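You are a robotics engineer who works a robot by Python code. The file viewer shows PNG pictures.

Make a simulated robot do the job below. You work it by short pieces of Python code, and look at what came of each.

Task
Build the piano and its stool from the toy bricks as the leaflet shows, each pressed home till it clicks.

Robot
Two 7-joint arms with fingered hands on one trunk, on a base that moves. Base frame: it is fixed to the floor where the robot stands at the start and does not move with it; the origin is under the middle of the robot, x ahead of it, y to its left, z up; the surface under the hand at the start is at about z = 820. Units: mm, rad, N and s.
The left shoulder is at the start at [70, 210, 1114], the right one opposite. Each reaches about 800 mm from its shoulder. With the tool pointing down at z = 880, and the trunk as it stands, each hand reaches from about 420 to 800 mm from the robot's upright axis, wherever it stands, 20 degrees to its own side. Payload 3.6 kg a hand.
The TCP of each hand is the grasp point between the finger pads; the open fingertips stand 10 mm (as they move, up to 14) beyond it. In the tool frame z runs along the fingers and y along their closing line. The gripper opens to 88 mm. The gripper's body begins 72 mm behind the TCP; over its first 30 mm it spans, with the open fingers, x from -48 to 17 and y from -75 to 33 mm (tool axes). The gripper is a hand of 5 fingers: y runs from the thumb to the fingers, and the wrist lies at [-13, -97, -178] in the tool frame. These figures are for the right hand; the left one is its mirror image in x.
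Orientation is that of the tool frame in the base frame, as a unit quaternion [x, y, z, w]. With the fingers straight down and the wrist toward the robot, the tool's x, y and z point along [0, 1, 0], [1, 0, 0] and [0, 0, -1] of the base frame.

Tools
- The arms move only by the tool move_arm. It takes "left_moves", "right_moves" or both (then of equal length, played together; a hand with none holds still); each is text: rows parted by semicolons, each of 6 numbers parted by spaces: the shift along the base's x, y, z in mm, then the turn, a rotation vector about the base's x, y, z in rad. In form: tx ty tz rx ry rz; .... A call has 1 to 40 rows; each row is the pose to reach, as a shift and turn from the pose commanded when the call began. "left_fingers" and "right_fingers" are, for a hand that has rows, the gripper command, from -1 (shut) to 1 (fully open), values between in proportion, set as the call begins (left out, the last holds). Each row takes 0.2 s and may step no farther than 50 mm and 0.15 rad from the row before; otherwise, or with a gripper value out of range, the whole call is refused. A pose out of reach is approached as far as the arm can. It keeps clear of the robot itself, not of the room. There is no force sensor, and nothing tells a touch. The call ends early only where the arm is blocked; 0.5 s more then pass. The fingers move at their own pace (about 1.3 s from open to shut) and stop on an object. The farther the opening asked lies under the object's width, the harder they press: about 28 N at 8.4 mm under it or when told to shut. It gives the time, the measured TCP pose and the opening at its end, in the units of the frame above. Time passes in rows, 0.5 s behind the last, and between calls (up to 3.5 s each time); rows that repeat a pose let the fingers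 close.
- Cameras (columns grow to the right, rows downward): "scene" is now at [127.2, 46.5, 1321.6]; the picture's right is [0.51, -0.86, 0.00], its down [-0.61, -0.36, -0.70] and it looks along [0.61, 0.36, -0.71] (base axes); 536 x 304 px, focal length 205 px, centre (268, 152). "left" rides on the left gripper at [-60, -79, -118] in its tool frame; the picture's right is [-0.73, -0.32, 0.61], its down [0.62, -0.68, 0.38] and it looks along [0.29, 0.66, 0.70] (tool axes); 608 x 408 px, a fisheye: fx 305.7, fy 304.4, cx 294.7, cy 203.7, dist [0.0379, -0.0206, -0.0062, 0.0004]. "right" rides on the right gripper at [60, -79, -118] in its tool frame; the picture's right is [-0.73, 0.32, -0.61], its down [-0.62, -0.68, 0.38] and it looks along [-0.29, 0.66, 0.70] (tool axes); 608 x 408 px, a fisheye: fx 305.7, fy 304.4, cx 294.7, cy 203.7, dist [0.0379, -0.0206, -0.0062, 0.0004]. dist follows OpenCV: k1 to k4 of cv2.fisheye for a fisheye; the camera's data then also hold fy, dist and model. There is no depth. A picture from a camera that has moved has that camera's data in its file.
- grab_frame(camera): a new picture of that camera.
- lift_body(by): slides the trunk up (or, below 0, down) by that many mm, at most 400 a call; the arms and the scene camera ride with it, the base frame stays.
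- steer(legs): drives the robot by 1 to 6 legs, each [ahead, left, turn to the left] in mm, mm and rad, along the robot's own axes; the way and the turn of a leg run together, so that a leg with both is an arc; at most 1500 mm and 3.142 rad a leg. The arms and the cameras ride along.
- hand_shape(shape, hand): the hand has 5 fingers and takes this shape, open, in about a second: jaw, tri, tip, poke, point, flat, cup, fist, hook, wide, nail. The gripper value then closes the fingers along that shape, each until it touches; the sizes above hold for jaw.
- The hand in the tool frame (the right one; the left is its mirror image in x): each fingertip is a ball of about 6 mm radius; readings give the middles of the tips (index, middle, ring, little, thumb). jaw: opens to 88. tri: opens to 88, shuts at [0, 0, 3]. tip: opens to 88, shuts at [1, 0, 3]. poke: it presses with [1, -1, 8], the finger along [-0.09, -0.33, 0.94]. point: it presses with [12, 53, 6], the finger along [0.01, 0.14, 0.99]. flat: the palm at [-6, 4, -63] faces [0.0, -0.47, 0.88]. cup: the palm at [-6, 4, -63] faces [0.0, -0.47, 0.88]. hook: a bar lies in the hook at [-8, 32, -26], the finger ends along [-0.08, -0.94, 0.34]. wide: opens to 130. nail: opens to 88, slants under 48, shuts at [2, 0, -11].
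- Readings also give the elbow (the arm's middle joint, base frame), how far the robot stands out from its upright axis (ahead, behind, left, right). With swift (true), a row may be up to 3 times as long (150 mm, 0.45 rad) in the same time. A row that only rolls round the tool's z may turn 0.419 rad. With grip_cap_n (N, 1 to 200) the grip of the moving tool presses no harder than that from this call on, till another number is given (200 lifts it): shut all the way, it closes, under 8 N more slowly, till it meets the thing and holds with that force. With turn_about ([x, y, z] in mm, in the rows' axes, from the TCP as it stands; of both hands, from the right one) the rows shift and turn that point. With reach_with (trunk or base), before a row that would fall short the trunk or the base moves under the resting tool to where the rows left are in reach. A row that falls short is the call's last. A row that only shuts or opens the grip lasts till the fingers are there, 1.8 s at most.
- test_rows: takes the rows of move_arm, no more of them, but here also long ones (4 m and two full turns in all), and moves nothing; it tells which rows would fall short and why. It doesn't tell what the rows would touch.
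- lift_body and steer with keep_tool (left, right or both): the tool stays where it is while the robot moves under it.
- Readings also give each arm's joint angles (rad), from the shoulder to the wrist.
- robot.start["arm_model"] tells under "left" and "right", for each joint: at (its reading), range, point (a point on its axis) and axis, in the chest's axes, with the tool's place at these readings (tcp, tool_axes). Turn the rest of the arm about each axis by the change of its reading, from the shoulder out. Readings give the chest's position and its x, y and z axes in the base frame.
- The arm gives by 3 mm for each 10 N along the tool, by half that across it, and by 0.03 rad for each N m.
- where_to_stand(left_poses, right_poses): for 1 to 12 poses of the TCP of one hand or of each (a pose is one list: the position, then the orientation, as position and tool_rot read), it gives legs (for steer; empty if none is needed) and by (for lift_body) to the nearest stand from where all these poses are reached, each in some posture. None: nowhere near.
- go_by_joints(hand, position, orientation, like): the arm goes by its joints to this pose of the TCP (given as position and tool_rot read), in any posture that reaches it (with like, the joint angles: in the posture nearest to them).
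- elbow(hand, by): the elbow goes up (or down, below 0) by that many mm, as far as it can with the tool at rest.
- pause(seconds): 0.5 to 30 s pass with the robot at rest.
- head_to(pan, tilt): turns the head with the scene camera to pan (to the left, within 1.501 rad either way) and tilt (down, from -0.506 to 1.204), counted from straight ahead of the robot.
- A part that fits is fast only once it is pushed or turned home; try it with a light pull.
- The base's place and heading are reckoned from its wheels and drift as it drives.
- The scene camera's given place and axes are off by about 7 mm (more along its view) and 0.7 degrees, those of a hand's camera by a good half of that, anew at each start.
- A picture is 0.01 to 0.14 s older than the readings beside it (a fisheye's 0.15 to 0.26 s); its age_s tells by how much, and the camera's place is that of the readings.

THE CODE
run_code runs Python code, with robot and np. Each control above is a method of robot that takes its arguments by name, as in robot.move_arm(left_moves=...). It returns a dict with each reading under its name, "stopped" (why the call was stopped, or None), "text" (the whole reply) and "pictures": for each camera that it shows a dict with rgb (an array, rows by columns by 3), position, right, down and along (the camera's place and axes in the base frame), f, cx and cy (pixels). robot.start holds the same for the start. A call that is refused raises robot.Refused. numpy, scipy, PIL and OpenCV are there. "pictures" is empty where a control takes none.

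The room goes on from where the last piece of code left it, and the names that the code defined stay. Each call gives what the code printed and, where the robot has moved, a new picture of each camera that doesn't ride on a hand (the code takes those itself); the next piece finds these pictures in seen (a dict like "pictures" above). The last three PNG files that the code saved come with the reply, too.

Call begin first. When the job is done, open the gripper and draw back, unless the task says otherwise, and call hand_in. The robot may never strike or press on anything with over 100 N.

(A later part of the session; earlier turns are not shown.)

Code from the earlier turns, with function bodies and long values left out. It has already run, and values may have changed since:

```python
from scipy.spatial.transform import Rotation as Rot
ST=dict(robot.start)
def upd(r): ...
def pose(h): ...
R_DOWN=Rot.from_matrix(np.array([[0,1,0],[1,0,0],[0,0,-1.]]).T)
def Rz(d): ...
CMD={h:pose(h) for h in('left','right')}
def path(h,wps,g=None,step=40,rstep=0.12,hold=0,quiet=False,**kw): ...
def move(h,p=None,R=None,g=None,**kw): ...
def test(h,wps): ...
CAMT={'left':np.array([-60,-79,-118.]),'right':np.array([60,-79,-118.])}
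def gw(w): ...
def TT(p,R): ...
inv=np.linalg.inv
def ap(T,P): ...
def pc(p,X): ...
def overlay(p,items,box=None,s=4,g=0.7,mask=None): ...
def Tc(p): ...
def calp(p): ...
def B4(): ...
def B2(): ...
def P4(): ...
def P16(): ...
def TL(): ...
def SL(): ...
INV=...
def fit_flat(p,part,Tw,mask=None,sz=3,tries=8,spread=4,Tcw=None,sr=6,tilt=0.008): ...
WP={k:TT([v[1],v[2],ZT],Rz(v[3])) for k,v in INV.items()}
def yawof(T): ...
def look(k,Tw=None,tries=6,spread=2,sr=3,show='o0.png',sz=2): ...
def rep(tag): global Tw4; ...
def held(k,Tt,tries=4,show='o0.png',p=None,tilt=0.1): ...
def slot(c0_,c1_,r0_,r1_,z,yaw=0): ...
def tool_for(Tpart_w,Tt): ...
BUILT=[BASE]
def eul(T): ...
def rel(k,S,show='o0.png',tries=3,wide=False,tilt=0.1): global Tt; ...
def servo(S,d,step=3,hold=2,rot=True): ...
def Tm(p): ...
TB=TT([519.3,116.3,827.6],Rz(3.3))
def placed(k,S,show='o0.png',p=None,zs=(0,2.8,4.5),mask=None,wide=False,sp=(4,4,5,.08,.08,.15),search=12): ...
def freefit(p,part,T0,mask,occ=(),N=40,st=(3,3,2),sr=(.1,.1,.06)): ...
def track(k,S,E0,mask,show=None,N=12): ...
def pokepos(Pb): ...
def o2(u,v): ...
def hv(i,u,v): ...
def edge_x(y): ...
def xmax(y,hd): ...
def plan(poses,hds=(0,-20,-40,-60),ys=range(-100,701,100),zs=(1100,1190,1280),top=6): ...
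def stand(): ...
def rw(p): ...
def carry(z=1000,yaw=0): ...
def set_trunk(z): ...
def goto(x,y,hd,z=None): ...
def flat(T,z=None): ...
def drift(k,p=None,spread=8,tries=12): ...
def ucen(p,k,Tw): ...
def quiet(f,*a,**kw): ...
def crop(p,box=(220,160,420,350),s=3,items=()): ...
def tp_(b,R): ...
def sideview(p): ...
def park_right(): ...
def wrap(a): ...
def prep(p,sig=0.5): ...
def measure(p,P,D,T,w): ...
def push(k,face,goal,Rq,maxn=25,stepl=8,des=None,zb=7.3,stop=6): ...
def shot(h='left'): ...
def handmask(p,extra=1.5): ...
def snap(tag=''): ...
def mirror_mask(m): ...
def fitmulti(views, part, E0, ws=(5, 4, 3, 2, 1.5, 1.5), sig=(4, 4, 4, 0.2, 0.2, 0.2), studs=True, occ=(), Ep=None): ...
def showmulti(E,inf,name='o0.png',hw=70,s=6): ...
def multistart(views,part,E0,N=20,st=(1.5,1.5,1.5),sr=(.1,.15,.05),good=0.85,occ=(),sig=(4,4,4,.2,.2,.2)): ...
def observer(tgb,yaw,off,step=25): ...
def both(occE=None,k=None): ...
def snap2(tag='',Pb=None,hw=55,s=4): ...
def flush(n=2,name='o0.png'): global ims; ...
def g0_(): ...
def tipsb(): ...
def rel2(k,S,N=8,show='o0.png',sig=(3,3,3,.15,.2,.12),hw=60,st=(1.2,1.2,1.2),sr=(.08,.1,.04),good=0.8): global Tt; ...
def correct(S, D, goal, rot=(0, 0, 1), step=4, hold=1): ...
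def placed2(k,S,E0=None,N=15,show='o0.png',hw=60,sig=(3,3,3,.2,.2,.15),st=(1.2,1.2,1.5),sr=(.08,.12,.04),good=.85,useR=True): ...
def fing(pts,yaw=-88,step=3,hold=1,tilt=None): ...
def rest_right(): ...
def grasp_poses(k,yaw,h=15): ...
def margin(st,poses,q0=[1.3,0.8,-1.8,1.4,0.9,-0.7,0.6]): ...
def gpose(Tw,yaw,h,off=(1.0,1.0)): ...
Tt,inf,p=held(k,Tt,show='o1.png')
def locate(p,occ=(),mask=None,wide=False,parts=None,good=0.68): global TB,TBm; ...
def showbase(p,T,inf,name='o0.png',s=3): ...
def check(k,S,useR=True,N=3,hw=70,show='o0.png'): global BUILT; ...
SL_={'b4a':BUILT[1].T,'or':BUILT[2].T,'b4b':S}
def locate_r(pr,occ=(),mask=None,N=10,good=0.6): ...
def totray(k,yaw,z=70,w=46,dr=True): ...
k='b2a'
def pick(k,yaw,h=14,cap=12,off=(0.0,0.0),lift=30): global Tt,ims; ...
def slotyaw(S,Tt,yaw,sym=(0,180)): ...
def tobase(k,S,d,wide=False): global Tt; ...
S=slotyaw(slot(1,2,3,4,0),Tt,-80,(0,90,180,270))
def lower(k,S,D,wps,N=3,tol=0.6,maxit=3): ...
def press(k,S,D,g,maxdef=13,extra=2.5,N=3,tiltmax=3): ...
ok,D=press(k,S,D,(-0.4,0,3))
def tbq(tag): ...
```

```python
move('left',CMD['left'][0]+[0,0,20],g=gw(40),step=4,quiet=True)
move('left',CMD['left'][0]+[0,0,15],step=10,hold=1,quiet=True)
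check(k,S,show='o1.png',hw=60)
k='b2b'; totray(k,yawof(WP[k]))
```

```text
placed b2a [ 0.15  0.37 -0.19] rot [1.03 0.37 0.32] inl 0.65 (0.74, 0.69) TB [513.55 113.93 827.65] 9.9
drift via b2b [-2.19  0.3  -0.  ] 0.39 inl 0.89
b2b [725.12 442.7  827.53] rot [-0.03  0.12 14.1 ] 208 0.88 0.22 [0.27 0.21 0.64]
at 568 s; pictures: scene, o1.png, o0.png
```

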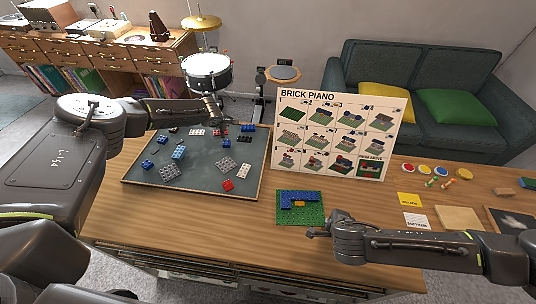

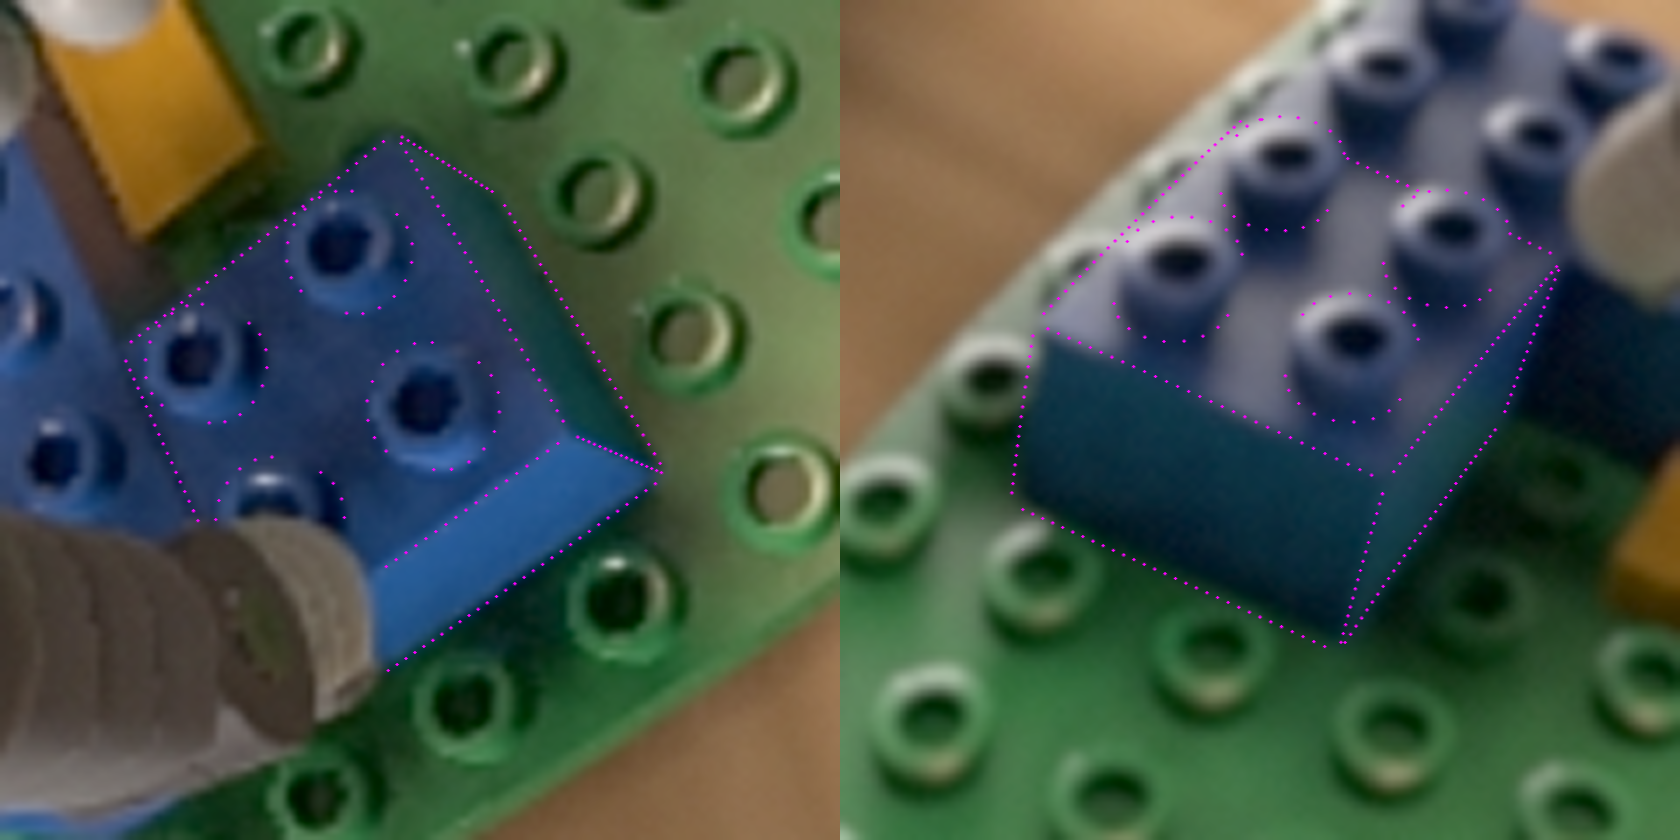

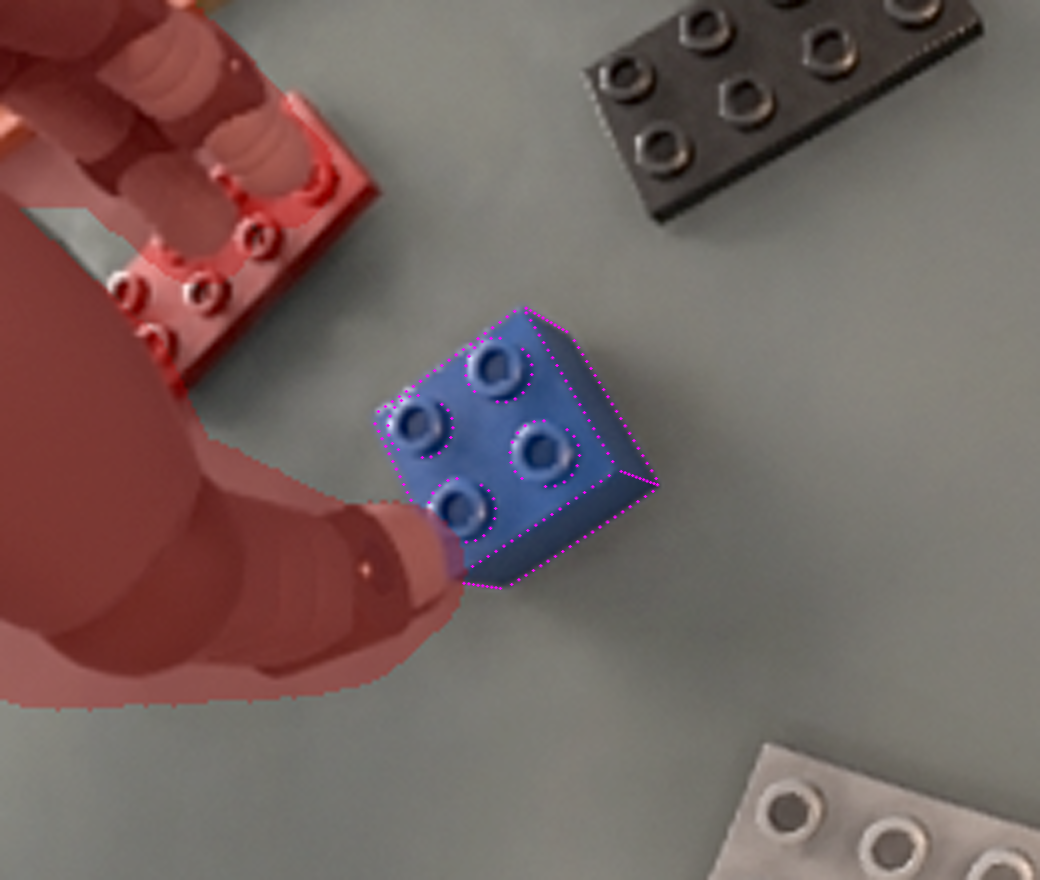

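```python
observer([0,-48,15],-10,[-120,-75,125])
pick(k,yawof(WP[k]),h=17.5)
S=slotyaw(slot(7,8,3,4,0),Tt,-80,(0,90,180,270))
if Tt[2,3]<21 and ST['left_grip_width']>10:
    tobase(k,S,[-4,0,38])
    E,p=rel(k,S,show=None,wide=True)
    D,inf=rel2(k,S,hw=70,N=4,show='o1.png')
```

```text
right at [469.13 -81.26 849.38]
b2b [726.14 442.88 825.94] rot [-0.15  0.18 14.06] 197 0.79 0.23 [0.31 0.21 0.53]
b2b [725.34 443.1  824.51] rot [-0.09  0.14 13.83] 178 0.78 0.24 [0.31 0.2  0.46]
in tool [ 0.41 -0.72 20.99]
open 571.9 45.3 [[-6.4, 28.6, 4.0], [7.9, 28.2, 3.1], [0.2, -30.1, 1.7]] z 846.6
shut 573.8 19.8 [[-7.1, 14.3, 2.3], [8.1, 15.4, 3.3], [-0.3, -17.9, 2.6]] z 846.7
lift 575.1 19.7 [[-7.4, 14.6, 2.9], [8.1, 15.4, 3.3], [-0.3, -17.9, 2.6]] z 876.7
held [ 1.11 -0.31 19.7 ] rot [-178.86   -1.03   92.09] 115 0.74 0.19 [0.45 0.27 0.73 0.53 0.76 0.41] 19.7
[1.464, 0.222, -2.079, 1.506, 1.562, -0.377, -0.075]
rel [ 1.89 -3.19 38.35] rot [0.22 0.53 0.08] | in hand [ 1.71 -0.15 19.8 ] [ 1.33  1.1  -2.34] | inl 0.78 0.69 w 19.3 TB [513.38 115.35 826.8 ]
rel [-3.98 -0.43 40.56] rot [ 1.11 -0.3   0.42] | in hand [ 0.94 -1.66 17.57] | inl 0.73 (0.69 0.63) w 19.3 TB [513.38 115.36 826.78] t 580.7
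at 581 s; pictures: scene, o0.png, o1.png
```

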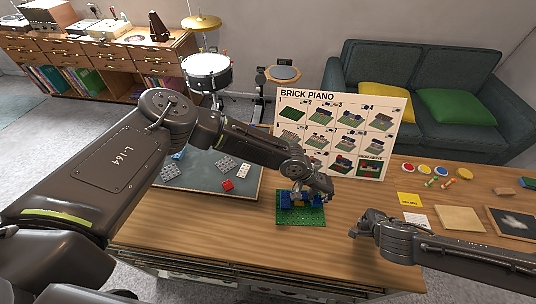

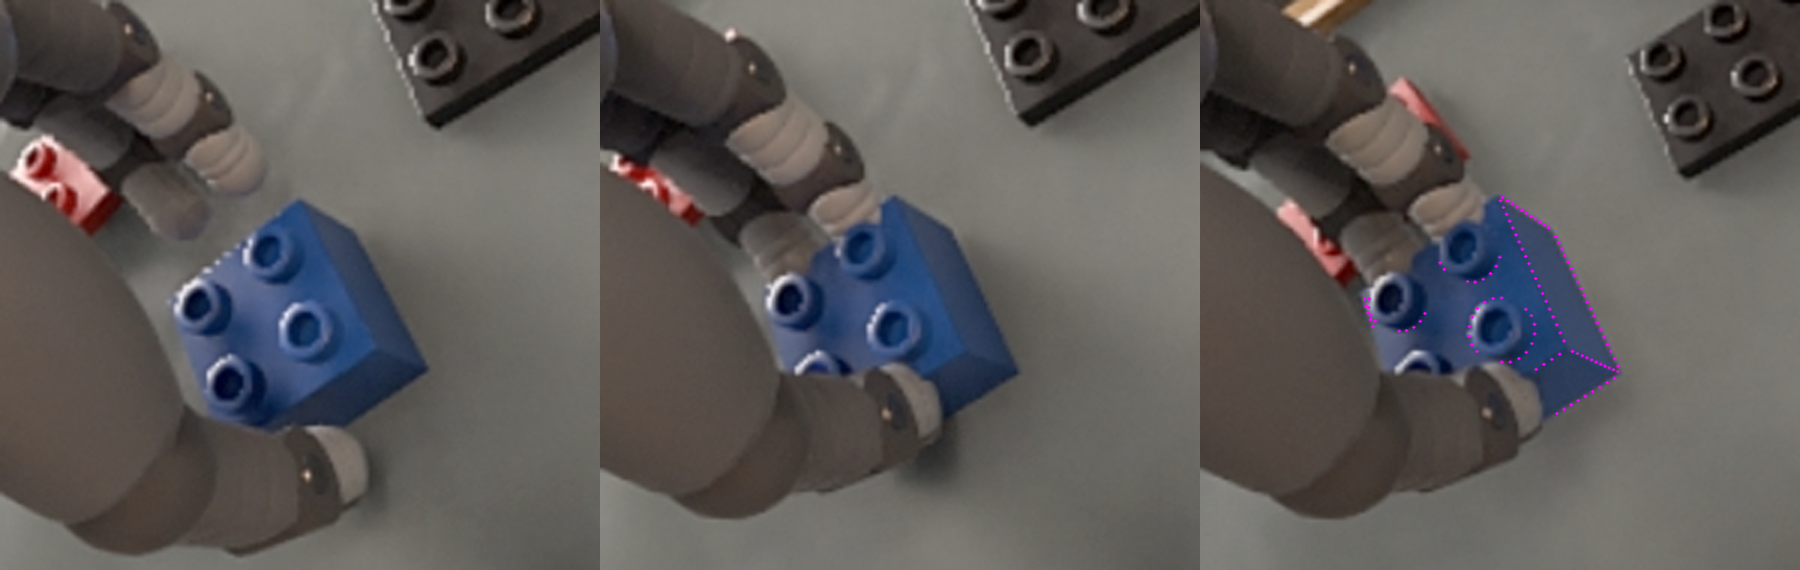

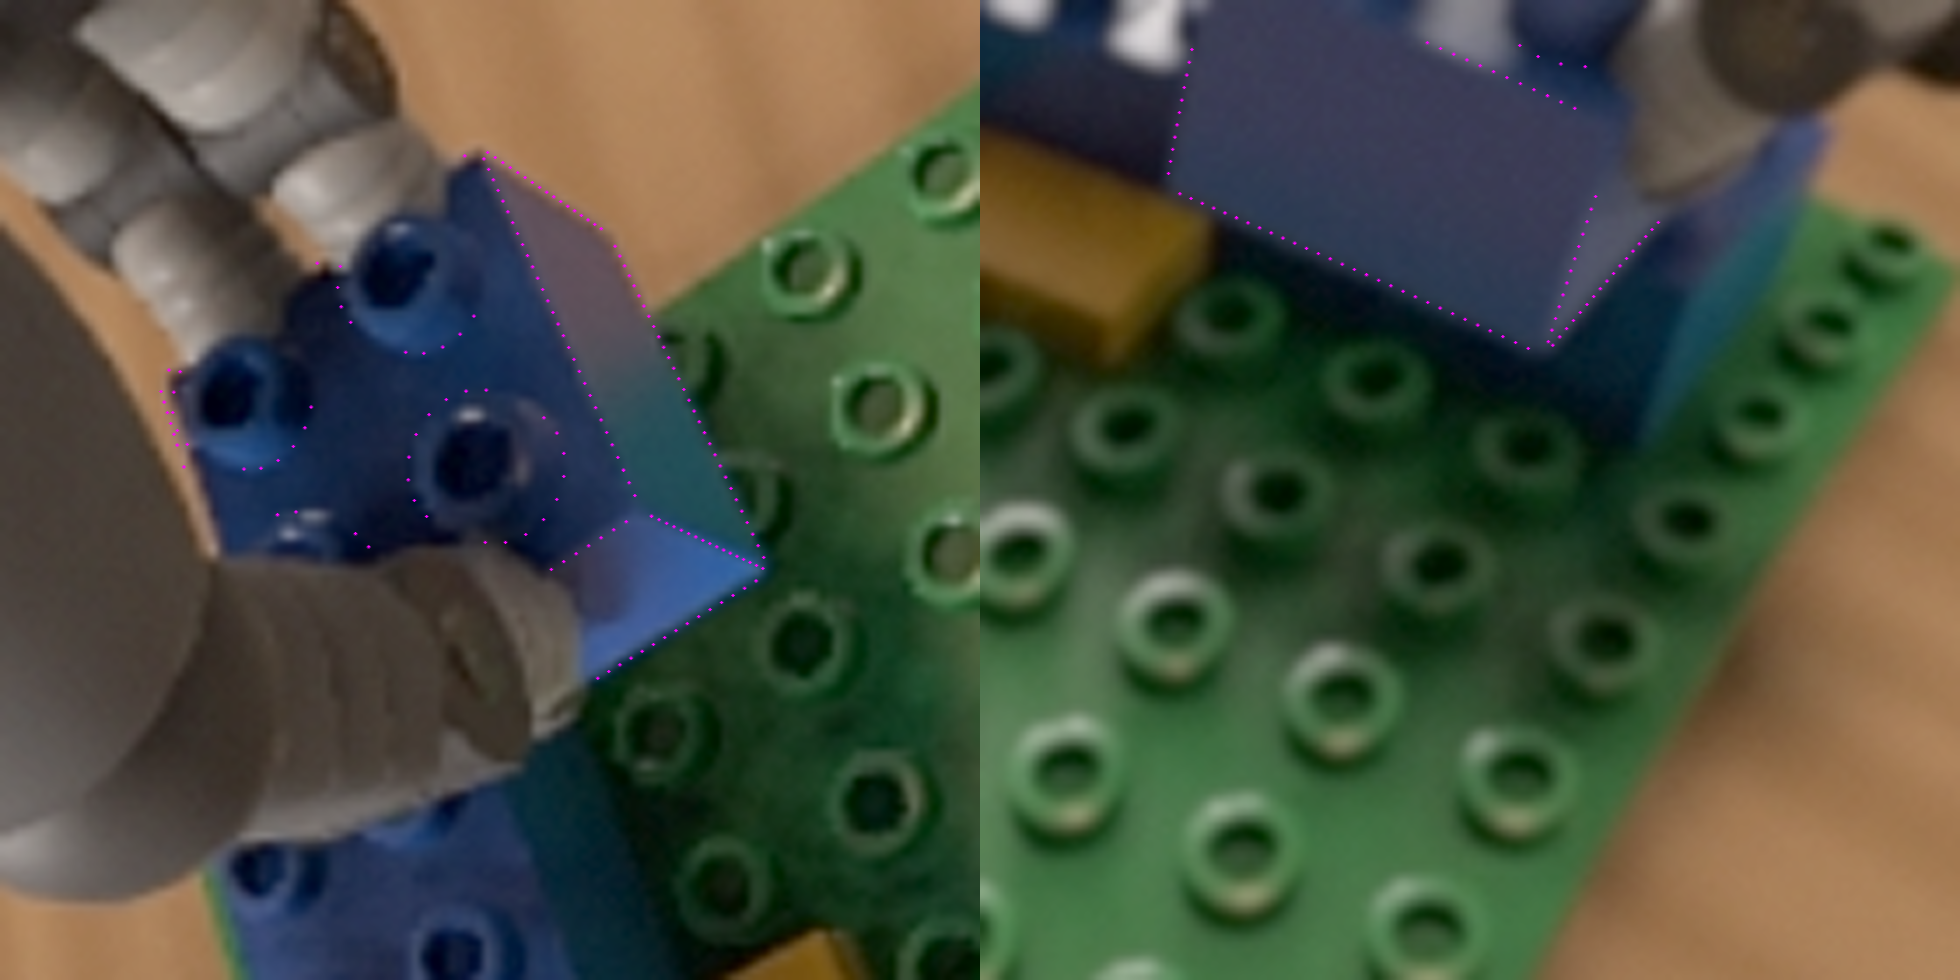

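```python
D,inf=lower(k,S,D,[(-3,0,26),(-2,0,12),(-0.6,0,6.3)])
ok,D=press(k,S,D,(-0.2,0,3)); print(ok)
```

```text
rel [-3.32  0.34 26.2 ] rot [ 0.53  0.75 -3.07] | in hand [ 1.06 -1.76 17.67] | inl 0.68 (0.66 0.62) w 19.3 TB [513.73 115.07 826.28] t 581.9
rel [-2.67  0.33 12.91] rot [-0.5   0.86  0.99] | in hand [ 0.78 -1.47 17.96] | inl 0.67 (0.68 0.55) w 19.3 TB [514.04 114.46 825.07] t 582.9
rel [0.51 0.7  4.74] rot [-0.52  0.02  0.44] | in hand [ 0.83 -1.43 18.32] | inl 0.54 (0.65 0.54) w 19.3 TB [513.42 113.67 826.84] t 583.8
rel [-0.94  0.    4.75] rot [-0.84 -1.    3.85] | in hand [ 0.54 -1.52 18.2 ] | inl 0.60 (0.65 0.52) w 19.8 TB [513.31 113.72 828.5 ] t 584.4
rel [-1.55 -1.07  7.13] rot [ 0.97  0.32 -1.07] | in hand [ 0.24 -1.37 17.77] | inl 0.64 (0.66 0.52) w 19.8 TB [513.42 114.65 827.85] t 585.2
rel [-0.87  0.06  4.9 ] rot [ 0.98  0.99 -2.27] | in hand [ 0.44 -1.37 17.84] | inl 0.61 (0.65 0.52) w 19.6 TB [514.34 114.76 825.9 ] t 586.1
rel [-0.34  0.63  4.42] rot [ 0.67  0.2  -2.26] | in hand [ 0.65 -1.63 17.35] | inl 0.57 (0.65 0.51) w 20.2 TB [514.09 114.4  824.39] t 586.8
   defl 3.1
rel [-0.3   0.6   4.12] rot [-0.57 -0.06 -2.17] | in hand [ 0.76 -1.75 16.73] | inl 0.61 (0.67 0.53) w 20.1 TB [514.16 114.57 822.92] t 587.5
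   defl 5.1
rel [ 0.24 -0.03  1.68] rot [ 0.19 -0.69 -0.51] | in hand [ 0.95 -1.77 16.35] | inl 0.60 (0.65 0.52) w 20.1 TB [514.01 115.2  823.12] t 588.3
   defl 4.1
rel [ 0.25 -0.14 -0.11] rot [-0.2   0.35 -0.65] | in hand [ 0.77 -1.64 16.37] | inl 0.63 (0.66 0.51) w 20.1 TB [513.82 115.14 822.42] t 589.0
   defl 5.7
rel [0.2  0.02 0.  ] rot [-0.13  0.33 -0.55] | in hand [ 0.56 -1.76 15.08] | inl 0.63 (0.66 0.48) w 20.7 TB [513.75 115.11 821.23] t 589.9
   defl 6.7
rel [ 0.23 -0.19  0.02] rot [-0.57  0.02 -0.43] | in hand [ 0.68 -1.42 14.98] | inl 0.63 (0.66 0.52) w 20.3 TB [513.84 114.99 825.91] t 590.6
True
at 591 s; pictures: scene, o0.png
```

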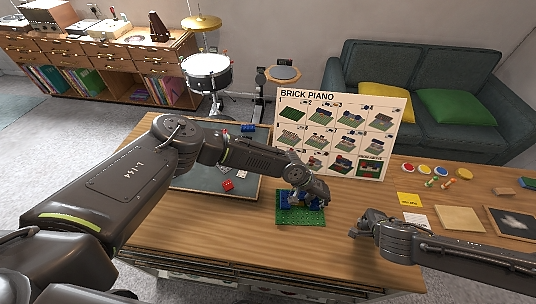

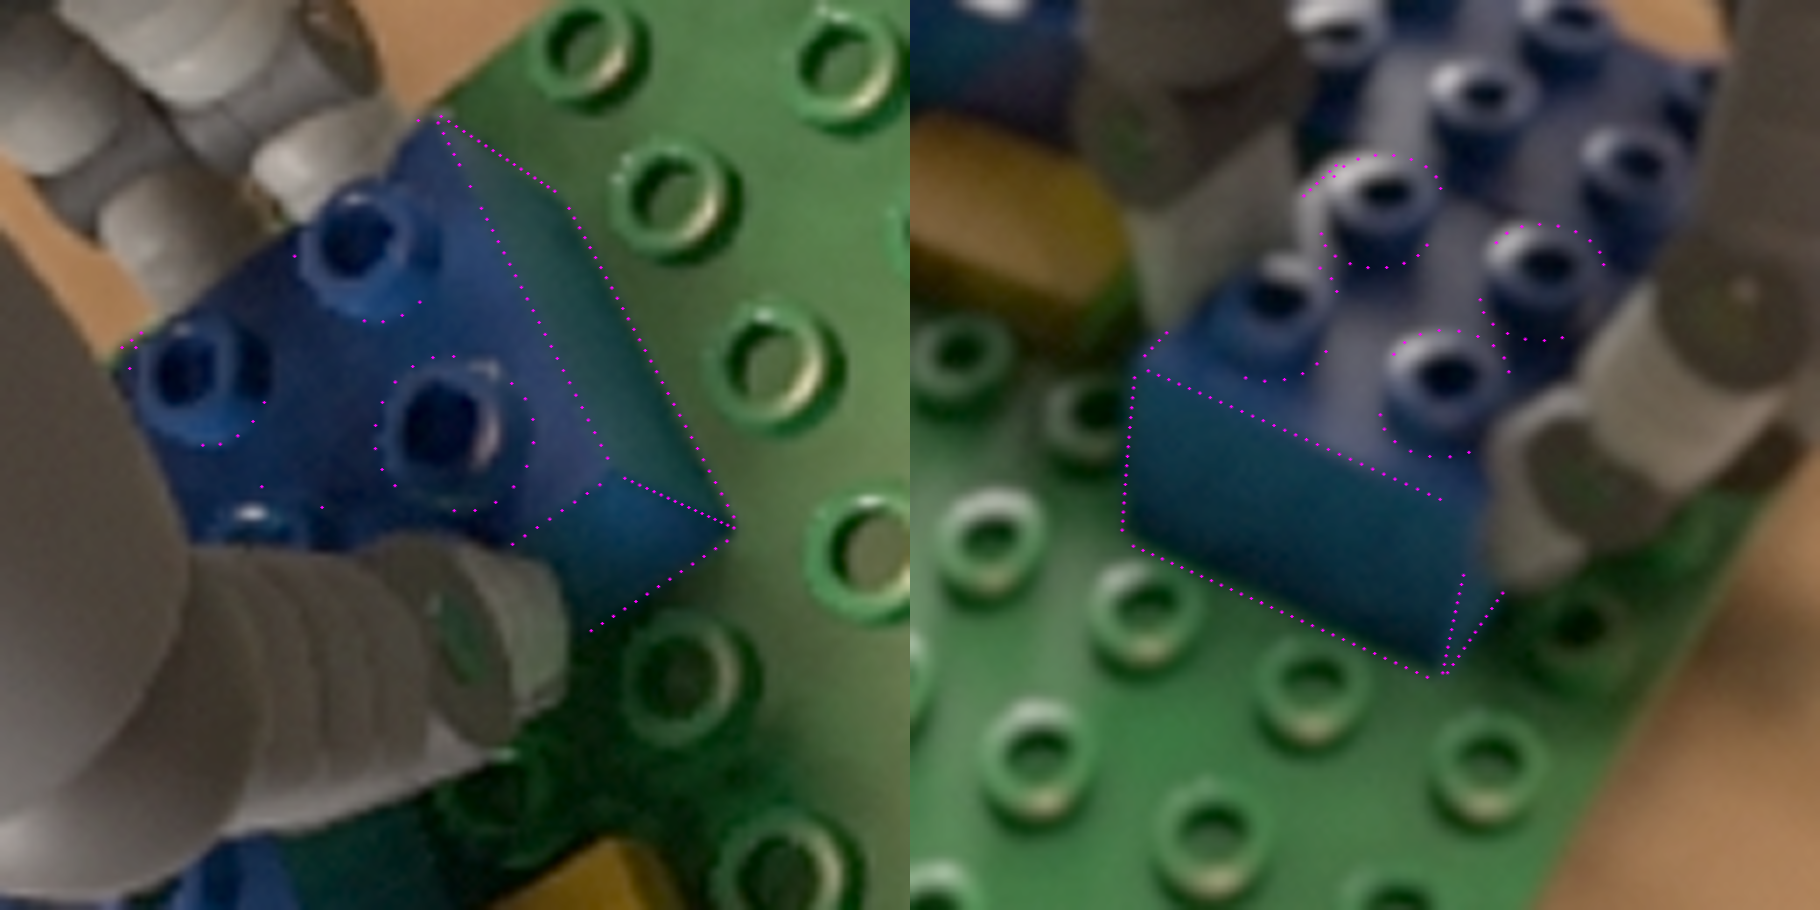

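```python
def release(k,S,w1=27,w2=38,up=35):
    BUILT.append(INV[k][0].at(S)); SL_[k]=S
    move('left',g=gw(w1),hold=1,quiet=True)
    move('left',CMD['left'][0]+[0,0,3],g=gw(w2),step=1.5,hold=2,quiet=True)
    p0=CMD['left'][0]; path('left',[(p0+[0,0,16],None,4),(p0+[0,0,up],None,10)],hold=1,quiet=True)
release(k,S); check(k,S,show='o1.png',hw=60)
k='g1'; totray(k,yawof(WP[k]),w=80)
```

```text
placed b2b [0.09 0.18 0.08] rot [ 0.09  0.15 -0.21] inl 0.69 (0.66, 0.6) TB [512.83 114.26 829.25] 9.8
drift via g1 [ 2.93 -2.45  0.44] -0.3 inl 0.74
g1 [625.05 407.52 827.97] rot [  0.16  -0.09 -36.08] 510 0.75 0.27 [0.19 0.14 0.4 ]
at 599 s; pictures: scene, o1.png, o0.png
```

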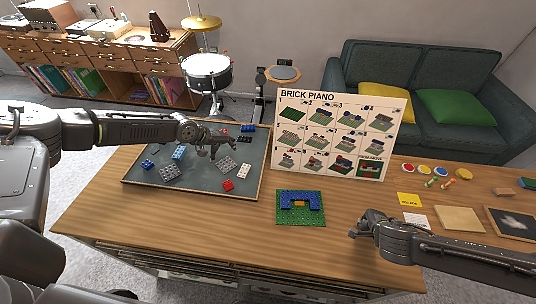

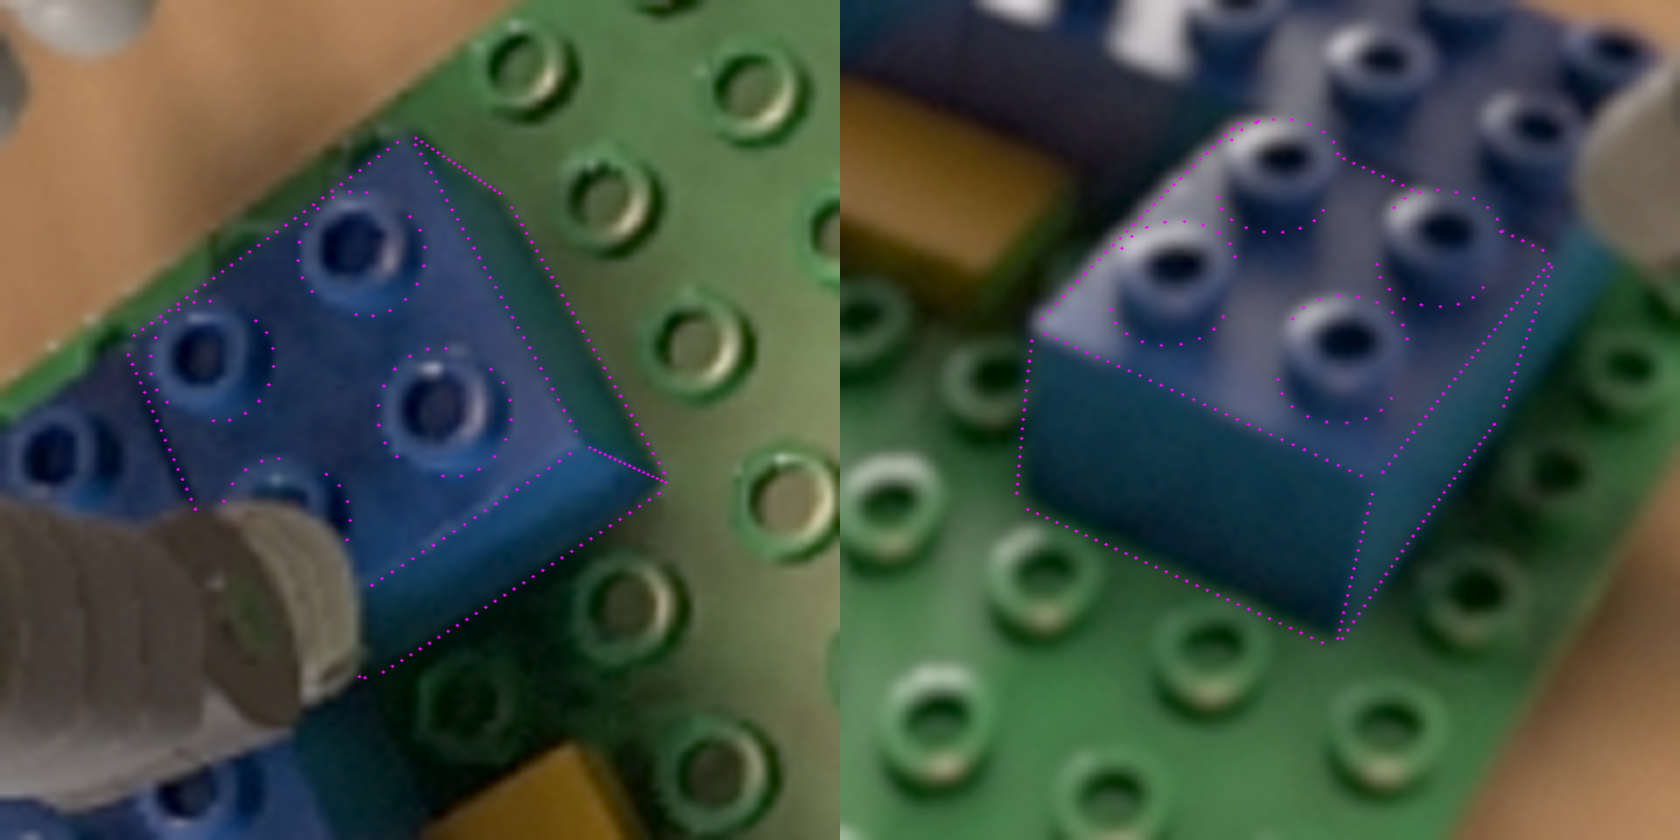

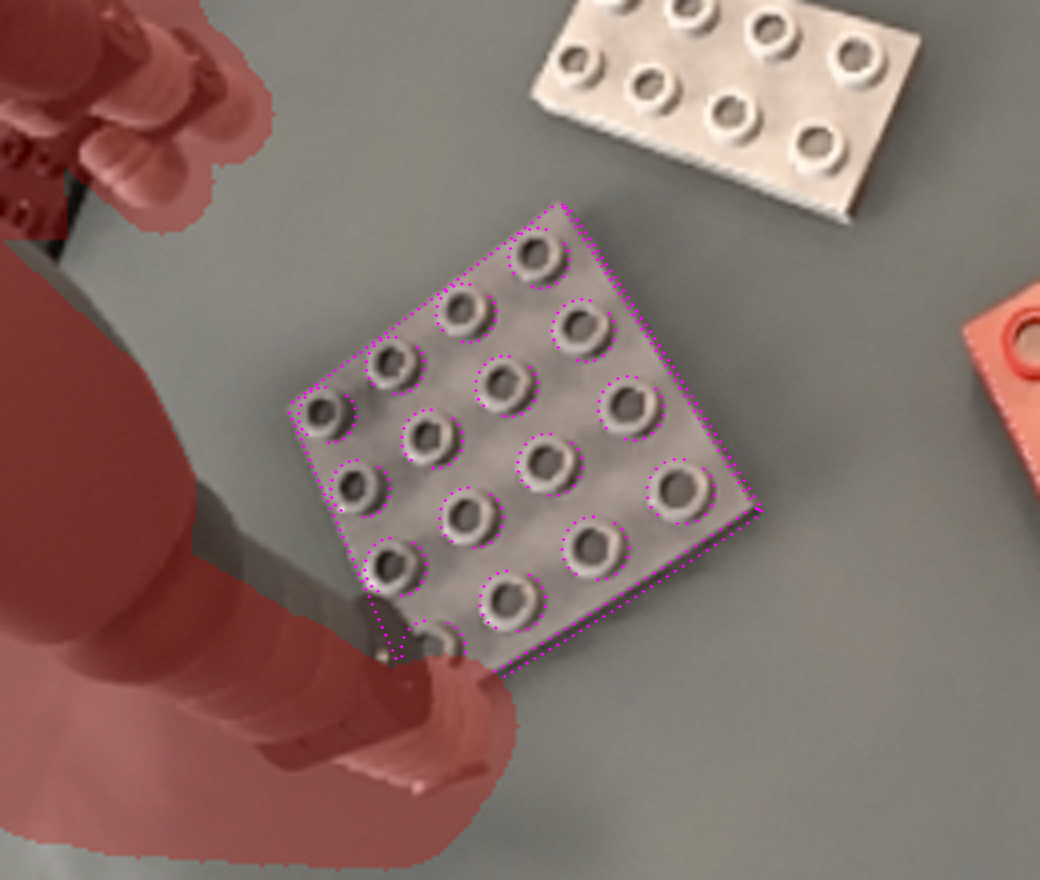

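```python
Tw=WP[k]; yaw=yawof(Tw)
P_,R_=gpose(Tw,yaw,30,(0,1)); move('left',P_,R_,step=12,hold=1,quiet=True)
Tw,inf,p=look(k,show=None,tries=3); WP[k]=Tw
P_,R_=gpose(Tw,yawof(Tw),13,(0,1)); move('left',P_,R_,step=5,hold=1)
ims=[]
def snapw(tag='',box=(200,130,440,390),s=2.5,items=()):
    p=shot(); ims.append(overlay(p,list(items),box,s)); print(tag,ST['clock'],'w',ST['left_grip_width'],p['tips'][[0,1,4]].tolist(),'z',pose('left')[0][2],'cmd %.1f'%CMD['left'][0][2]); return p
snapw('13')
for i in range(4):
    move('left',CMD['left'][0]-[0,0,1.5],hold=1,quiet=True); print(CMD['left'][0][2],pose('left')[0][2],ST['left_fingertips'][0],ST['left_fingertips'][4])
snapw('7'); Tw,inf,p=look(k,show=None,tries=3); WP[k]=Tw; Tt=inv(TT(*CMD['left']))@Tw; print(Tt[:3,3]); flush(2)
```

```text
g1 [626.09 407.96 825.85] rot [  0.2   -0.17 -36.43] 471 0.73 0.24 [0.19 0.14 0.34]
left at [625.6 406.8 842.4] err [ 0.32 -1.75  1.4 ] roterr(deg) [-0.31  0.1  -0.08] w 80.9
13 602.0 w 80.9 [[-7.6, 45.9, 2.5], [6.7, 44.6, 3.7], [-0.8, -46.5, 1.6]] z 842.4 cmd 841.0
839.5 840.6 [-7.6, 45.9, 2.5] [-0.8, -46.5, 1.6]
838.0 838.8 [-7.6, 45.9, 2.5] [-0.8, -46.5, 1.6]
836.5 838.4 [-7.6, 45.9, 2.5] [-0.8, -46.5, 1.6]
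835.0 835.9 [-7.6, 45.9, 2.5] [-0.8, -46.5, 1.6]
7 605.0 w 80.1 [[-7.6, 45.9, 2.5], [7.6, 45.4, 3.6], [-0.8, -46.5, 1.6]] z 835.9 cmd 835.0
g1 [625.67 409.36 825.5 ] rot [  0.16  -0.03 -36.38] 385 0.74 0.24 [0.2  0.13 0.3 ]
[ 0.88 -0.17  9.5 ]
at 605 s; pictures: scene, o0.png
```

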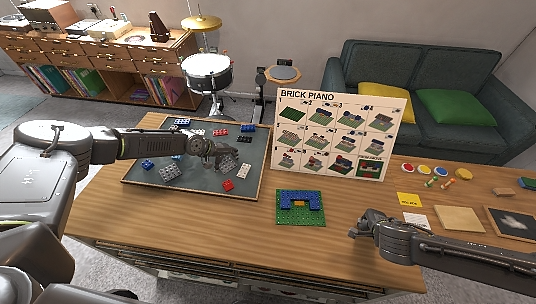

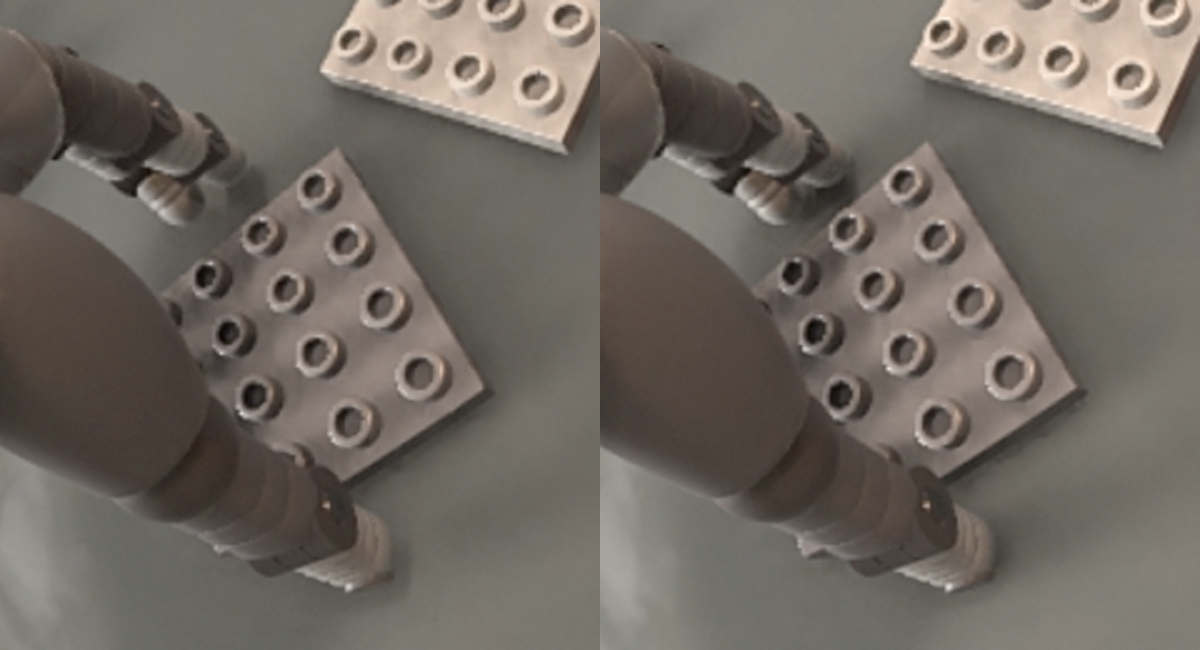

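```python
for i in range(4):
    move('left',CMD['left'][0]-[0,0,1.5],hold=1,quiet=True); df=pose('left')[0][2]-CMD['left'][0][2]; print(CMD['left'][0][2],pose('left')[0][2],ST['left_fingertips'][0],ST['left_fingertips'][1],ST['left_fingertips'][4])
    if df>2.2: break
ims=[]; snapw('down')
move('left',g=-1,hold=2,grip_cap_n=8,quiet=True); snapw('shut'); flush(2)
```

```text
833.5 835.5 [-7.6, 45.9, 2.5] [8.0, 45.7, 2.9] [-0.8, -46.5, 1.6]
832.0 835.2 [-7.6, 45.9, 2.5] [7.4, 46.3, 3.2] [-0.8, -46.5, 1.6]
down 606.0 w 79.3 [[-7.6, 45.9, 2.5], [7.4, 46.3, 3.2], [-0.8, -46.5, 1.6]] z 835.2 cmd 832.0
shut 607.3 w 62.7 [[-7.6, 34.8, 2.8], [7.1, 45.7, 3.1], [0.2, -38.4, 2.1]] z 837.5 cmd 832.0
at 607 s; pictures: scene, o0.png
```

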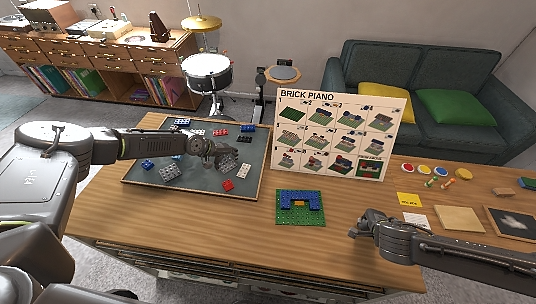

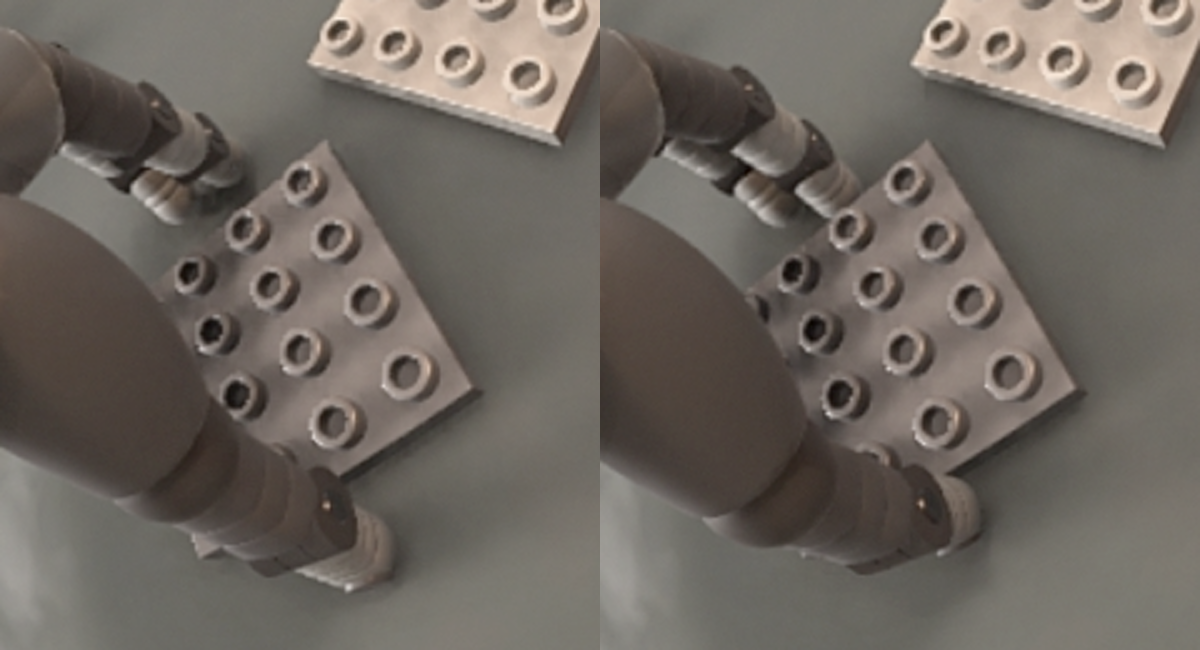

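```python
ims=[]
move('left',CMD['left'][0]+[0,0,3],hold=2,quiet=True); snapw('a')
move('left',CMD['left'][0]+[0,0,1.5],hold=3,quiet=True); snapw('b'); flush(2)
```

```text
a 608.1 w 61.6 [[-7.0, 36.7, 2.9], [7.0, 39.1, 3.3], [-0.2, -36.0, 2.1]] z 838.8 cmd 835.0
b 609.2 w 62.2 [[-7.0, 36.7, 2.9], [7.0, 38.1, 4.2], [0.7, -34.7, 3.0]] z 837.4 cmd 836.5
at 609 s; pictures: scene, o0.png
```

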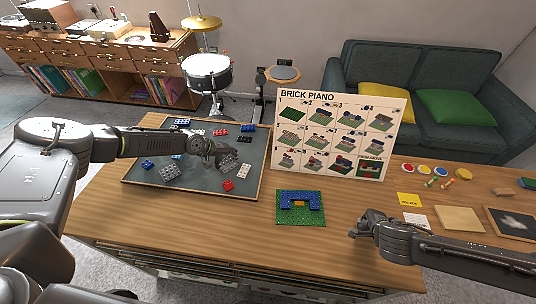

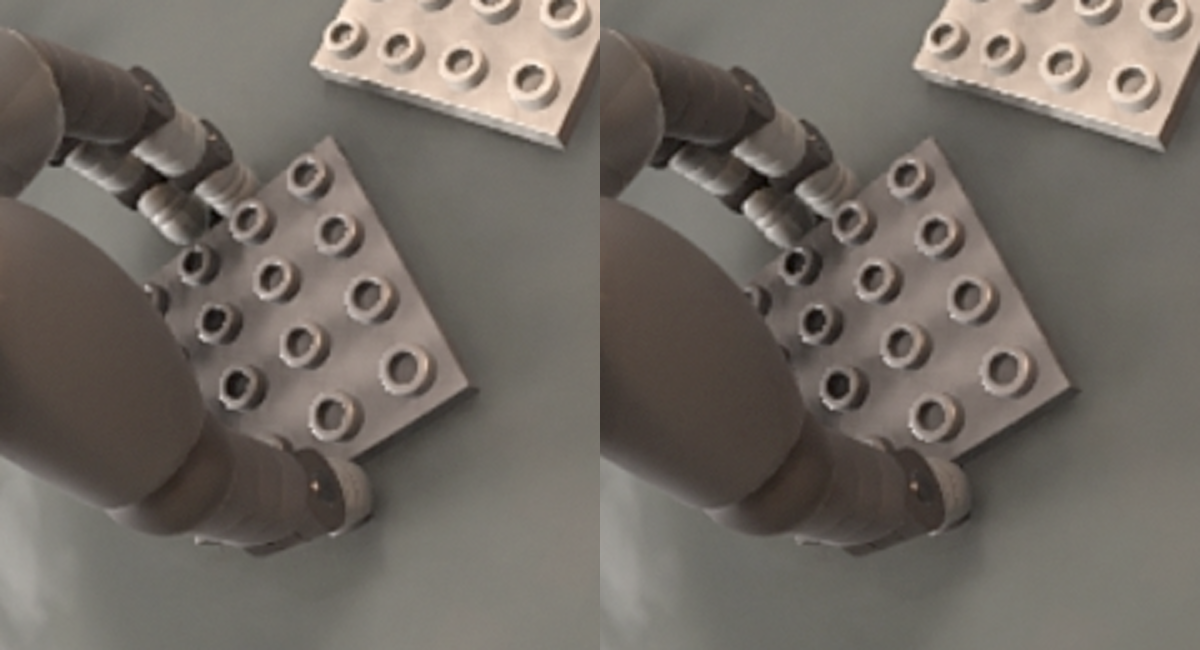

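```python
ims=[]
move('left',CMD['left'][0]+[0,0,4],step=2,hold=1,quiet=True); snapw('4')
move('left',CMD['left'][0]+[0,0,6],step=3,hold=1,quiet=True); snapw('10')
flush(2)
Tt,inf,p=held(k,TT([0,1.5,0],np.eye(3))@Tt,show=None)
```

```text
4 610.4 w 49.4 [[-7.2, 31.3, 3.1], [6.8, 34.4, 2.1], [-0.8, -30.4, 1.9]] z 842.2 cmd 840.5
10 611.7 w 38.0 [[-7.9, 22.9, 3.4], [8.1, 29.5, 2.8], [0.2, -22.1, 2.0]] z 846.7 cmd 846.5
held [ 3.06  7.16 23.07] rot [-175.5    -1.92   93.06] 369 0.21 0.46 [0.37 0.24 0.6  0.66 0.61 0.27] 38.0
at 612 s; pictures: scene, o0.png
```

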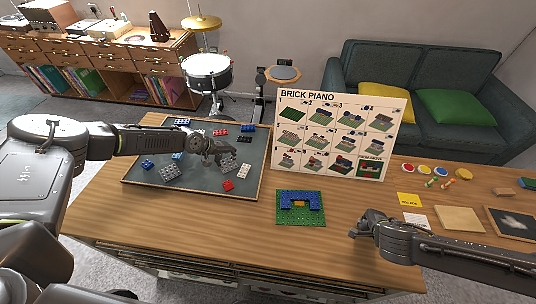

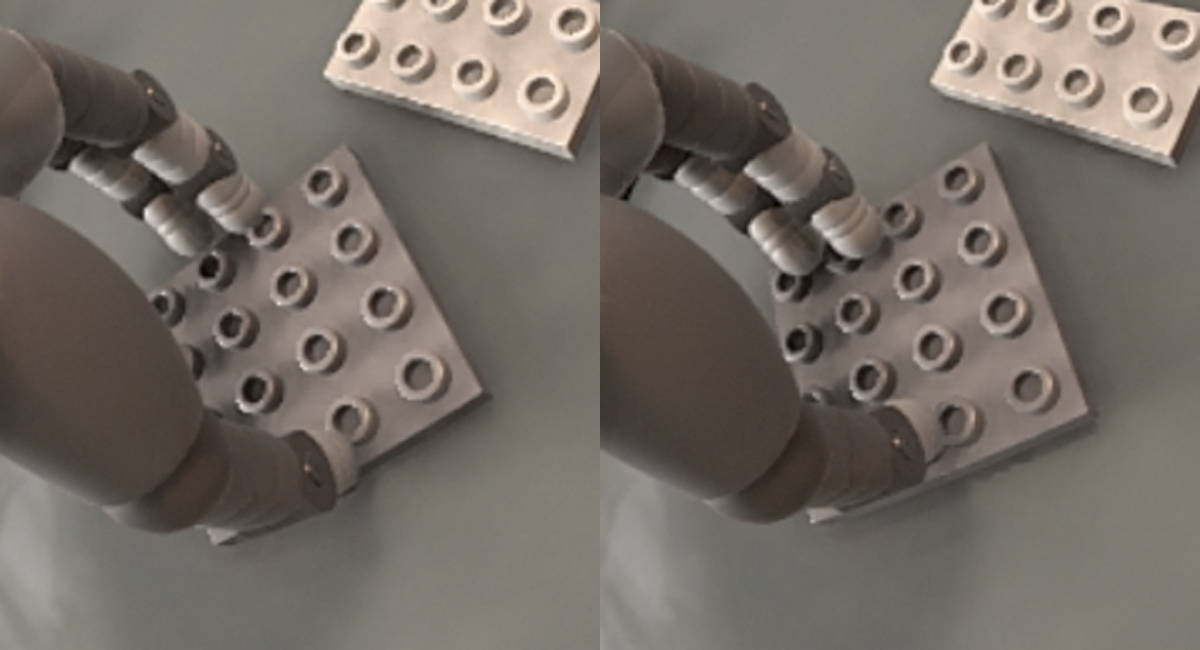

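```python
move('left',CMD['left'][0]+[0,0,4],g=gw(50),step=2,hold=2,quiet=True)
move('left',CMD['left'][0]+[0,0,45],step=10,hold=1,quiet=True)
Tw,inf,p=look(k,tries=16,spread=4,sr=8,show=None); WP[k]=Tw
path('left',[(CMD['left'][0]+[0,0,50],None,30),([500,230,950],Rz(-90)*R_DOWN,40)],quiet=True)
upd(robot.hand_shape(shape='nail',hand='left')); upd(robot.pause(seconds=1))
# right camera, looking along +x at the left fingertips, nearly level
pr=shot('right'); print(pr['position'],pr['along'],pose('right')[0])
print(CAMT)
```

```text
g1 [630.36 402.18 829.34] rot [  0.19  -0.07 -26.94] 508 0.32 0.32 [0.28 0.14 0.57]
[401.1  -7.3 969.2] [ 0.59 -0.4  -0.7 ] [470.4 -80.3 851.2]
{'left': array([ -60.,  -79., -118.]), 'right': array([  60.,  -79., -118.])}
at 619 s; pictures: scene
```

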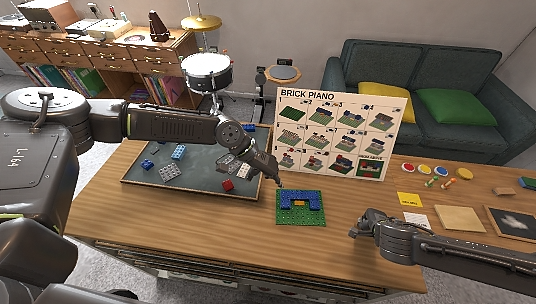

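```python
best=None
for az in range(-30,21,10):
    for el in(-10,-15,-20,-25):
        d=np.array([np.cos(np.radians(az))*np.cos(np.radians(el)),np.sin(np.radians(az))*np.cos(np.radians(el)),np.sin(np.radians(el))])
        u=pc(pr,ap(inv(Tc(pr)),Tc(pr)[:3,3]+d*120)); print(az,el,np.round(u),end=' | ')
    print()
```

```text
-30 -10 [438.  88.] | -30 -15 [415. 103.] | -30 -20 [393. 118.] | -30 -25 [371. 133.] | 
-20 -10 [404.  43.] | -20 -15 [382.  60.] | -20 -20 [361.  77.] | -20 -25 [340.  94.] | 
-10 -10 [366.   1.] | -10 -15 [345.  20.] | -10 -20 [325.  39.] | -10 -25 [306.  58.] | 
0 -10 [323. -37.] | 0 -15 [304. -16.] | 0 -20 [285.   5.] | 0 -25 [267.  26.] | 
10 -10 [276. -70.] | 10 -15 [258. -48.] | 10 -20 [241. -25.] | 10 -25 [225.  -1.] | 
20 -10 [225. -97.] | 20 -15 [208. -74.] | 20 -20 [193. -49.] | 20 -25 [178. -24.] |
at 619 s; pictures: none, as the robot has not moved
```

```python
Rr=Rz(20)*R_DOWN; C_=np.array([380,20,990.]); Pr=C_-Rr.apply(CAMT['right'])
print(test('right',[(Pr,Rr)]).split('\n')[0]); print(test('left',[([500,230,990],None),([500,22,985],None)]).split('\n')[0])
move('right',Pr,Rr,step=25,quiet=True)
path('left',[([500,230,995],None,30),([500,22,985],None,25)],g=gw(44),hold=2,quiet=True)
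ims=[]
def sidesnap(tag):
    pr=shot('right'); c=pc(pr,ap(inv(Tc(pr)),CMD['left'][0]+[0,0,15])); 
    ims.append(overlay(pr,[],(c[0]-130,max(0,c[1]-85),c[0]+130,max(0,c[1]-85)+170),3.5)); print(tag,ST['left_grip_width'],np.array(ST['left_fingertips'])[[0,1,4]].tolist())
sidesnap(44)
move('left',g=gw(26),hold=4,quiet=True); sidesnap(26)
move('left',g=gw(70),hold=4,quiet=True); sidesnap(70)
move('left',g=gw(55),hold=4,quiet=True); sidesnap(55)
flush(2)
```

```text
every row is in reach
every row is in reach
44 43.0 [[-0.2, 27.6, -9.8], [6.6, -3.5, -40.2], [0.9, -27.4, -11.8]]
26 25.5 [[-2.2, 19.2, -9.6], [6.6, -3.5, -40.2], [-1.8, -20.5, -10.6]]
70 69.6 [[0.1, 40.3, 1.5], [6.6, -3.5, -40.2], [-0.4, -41.1, 2.1]]
55 55.2 [[0.1, 32.6, -6.6], [6.6, -3.5, -40.2], [0.0, -33.8, -8.1]]
at 632 s; pictures: scene, o0.png
```

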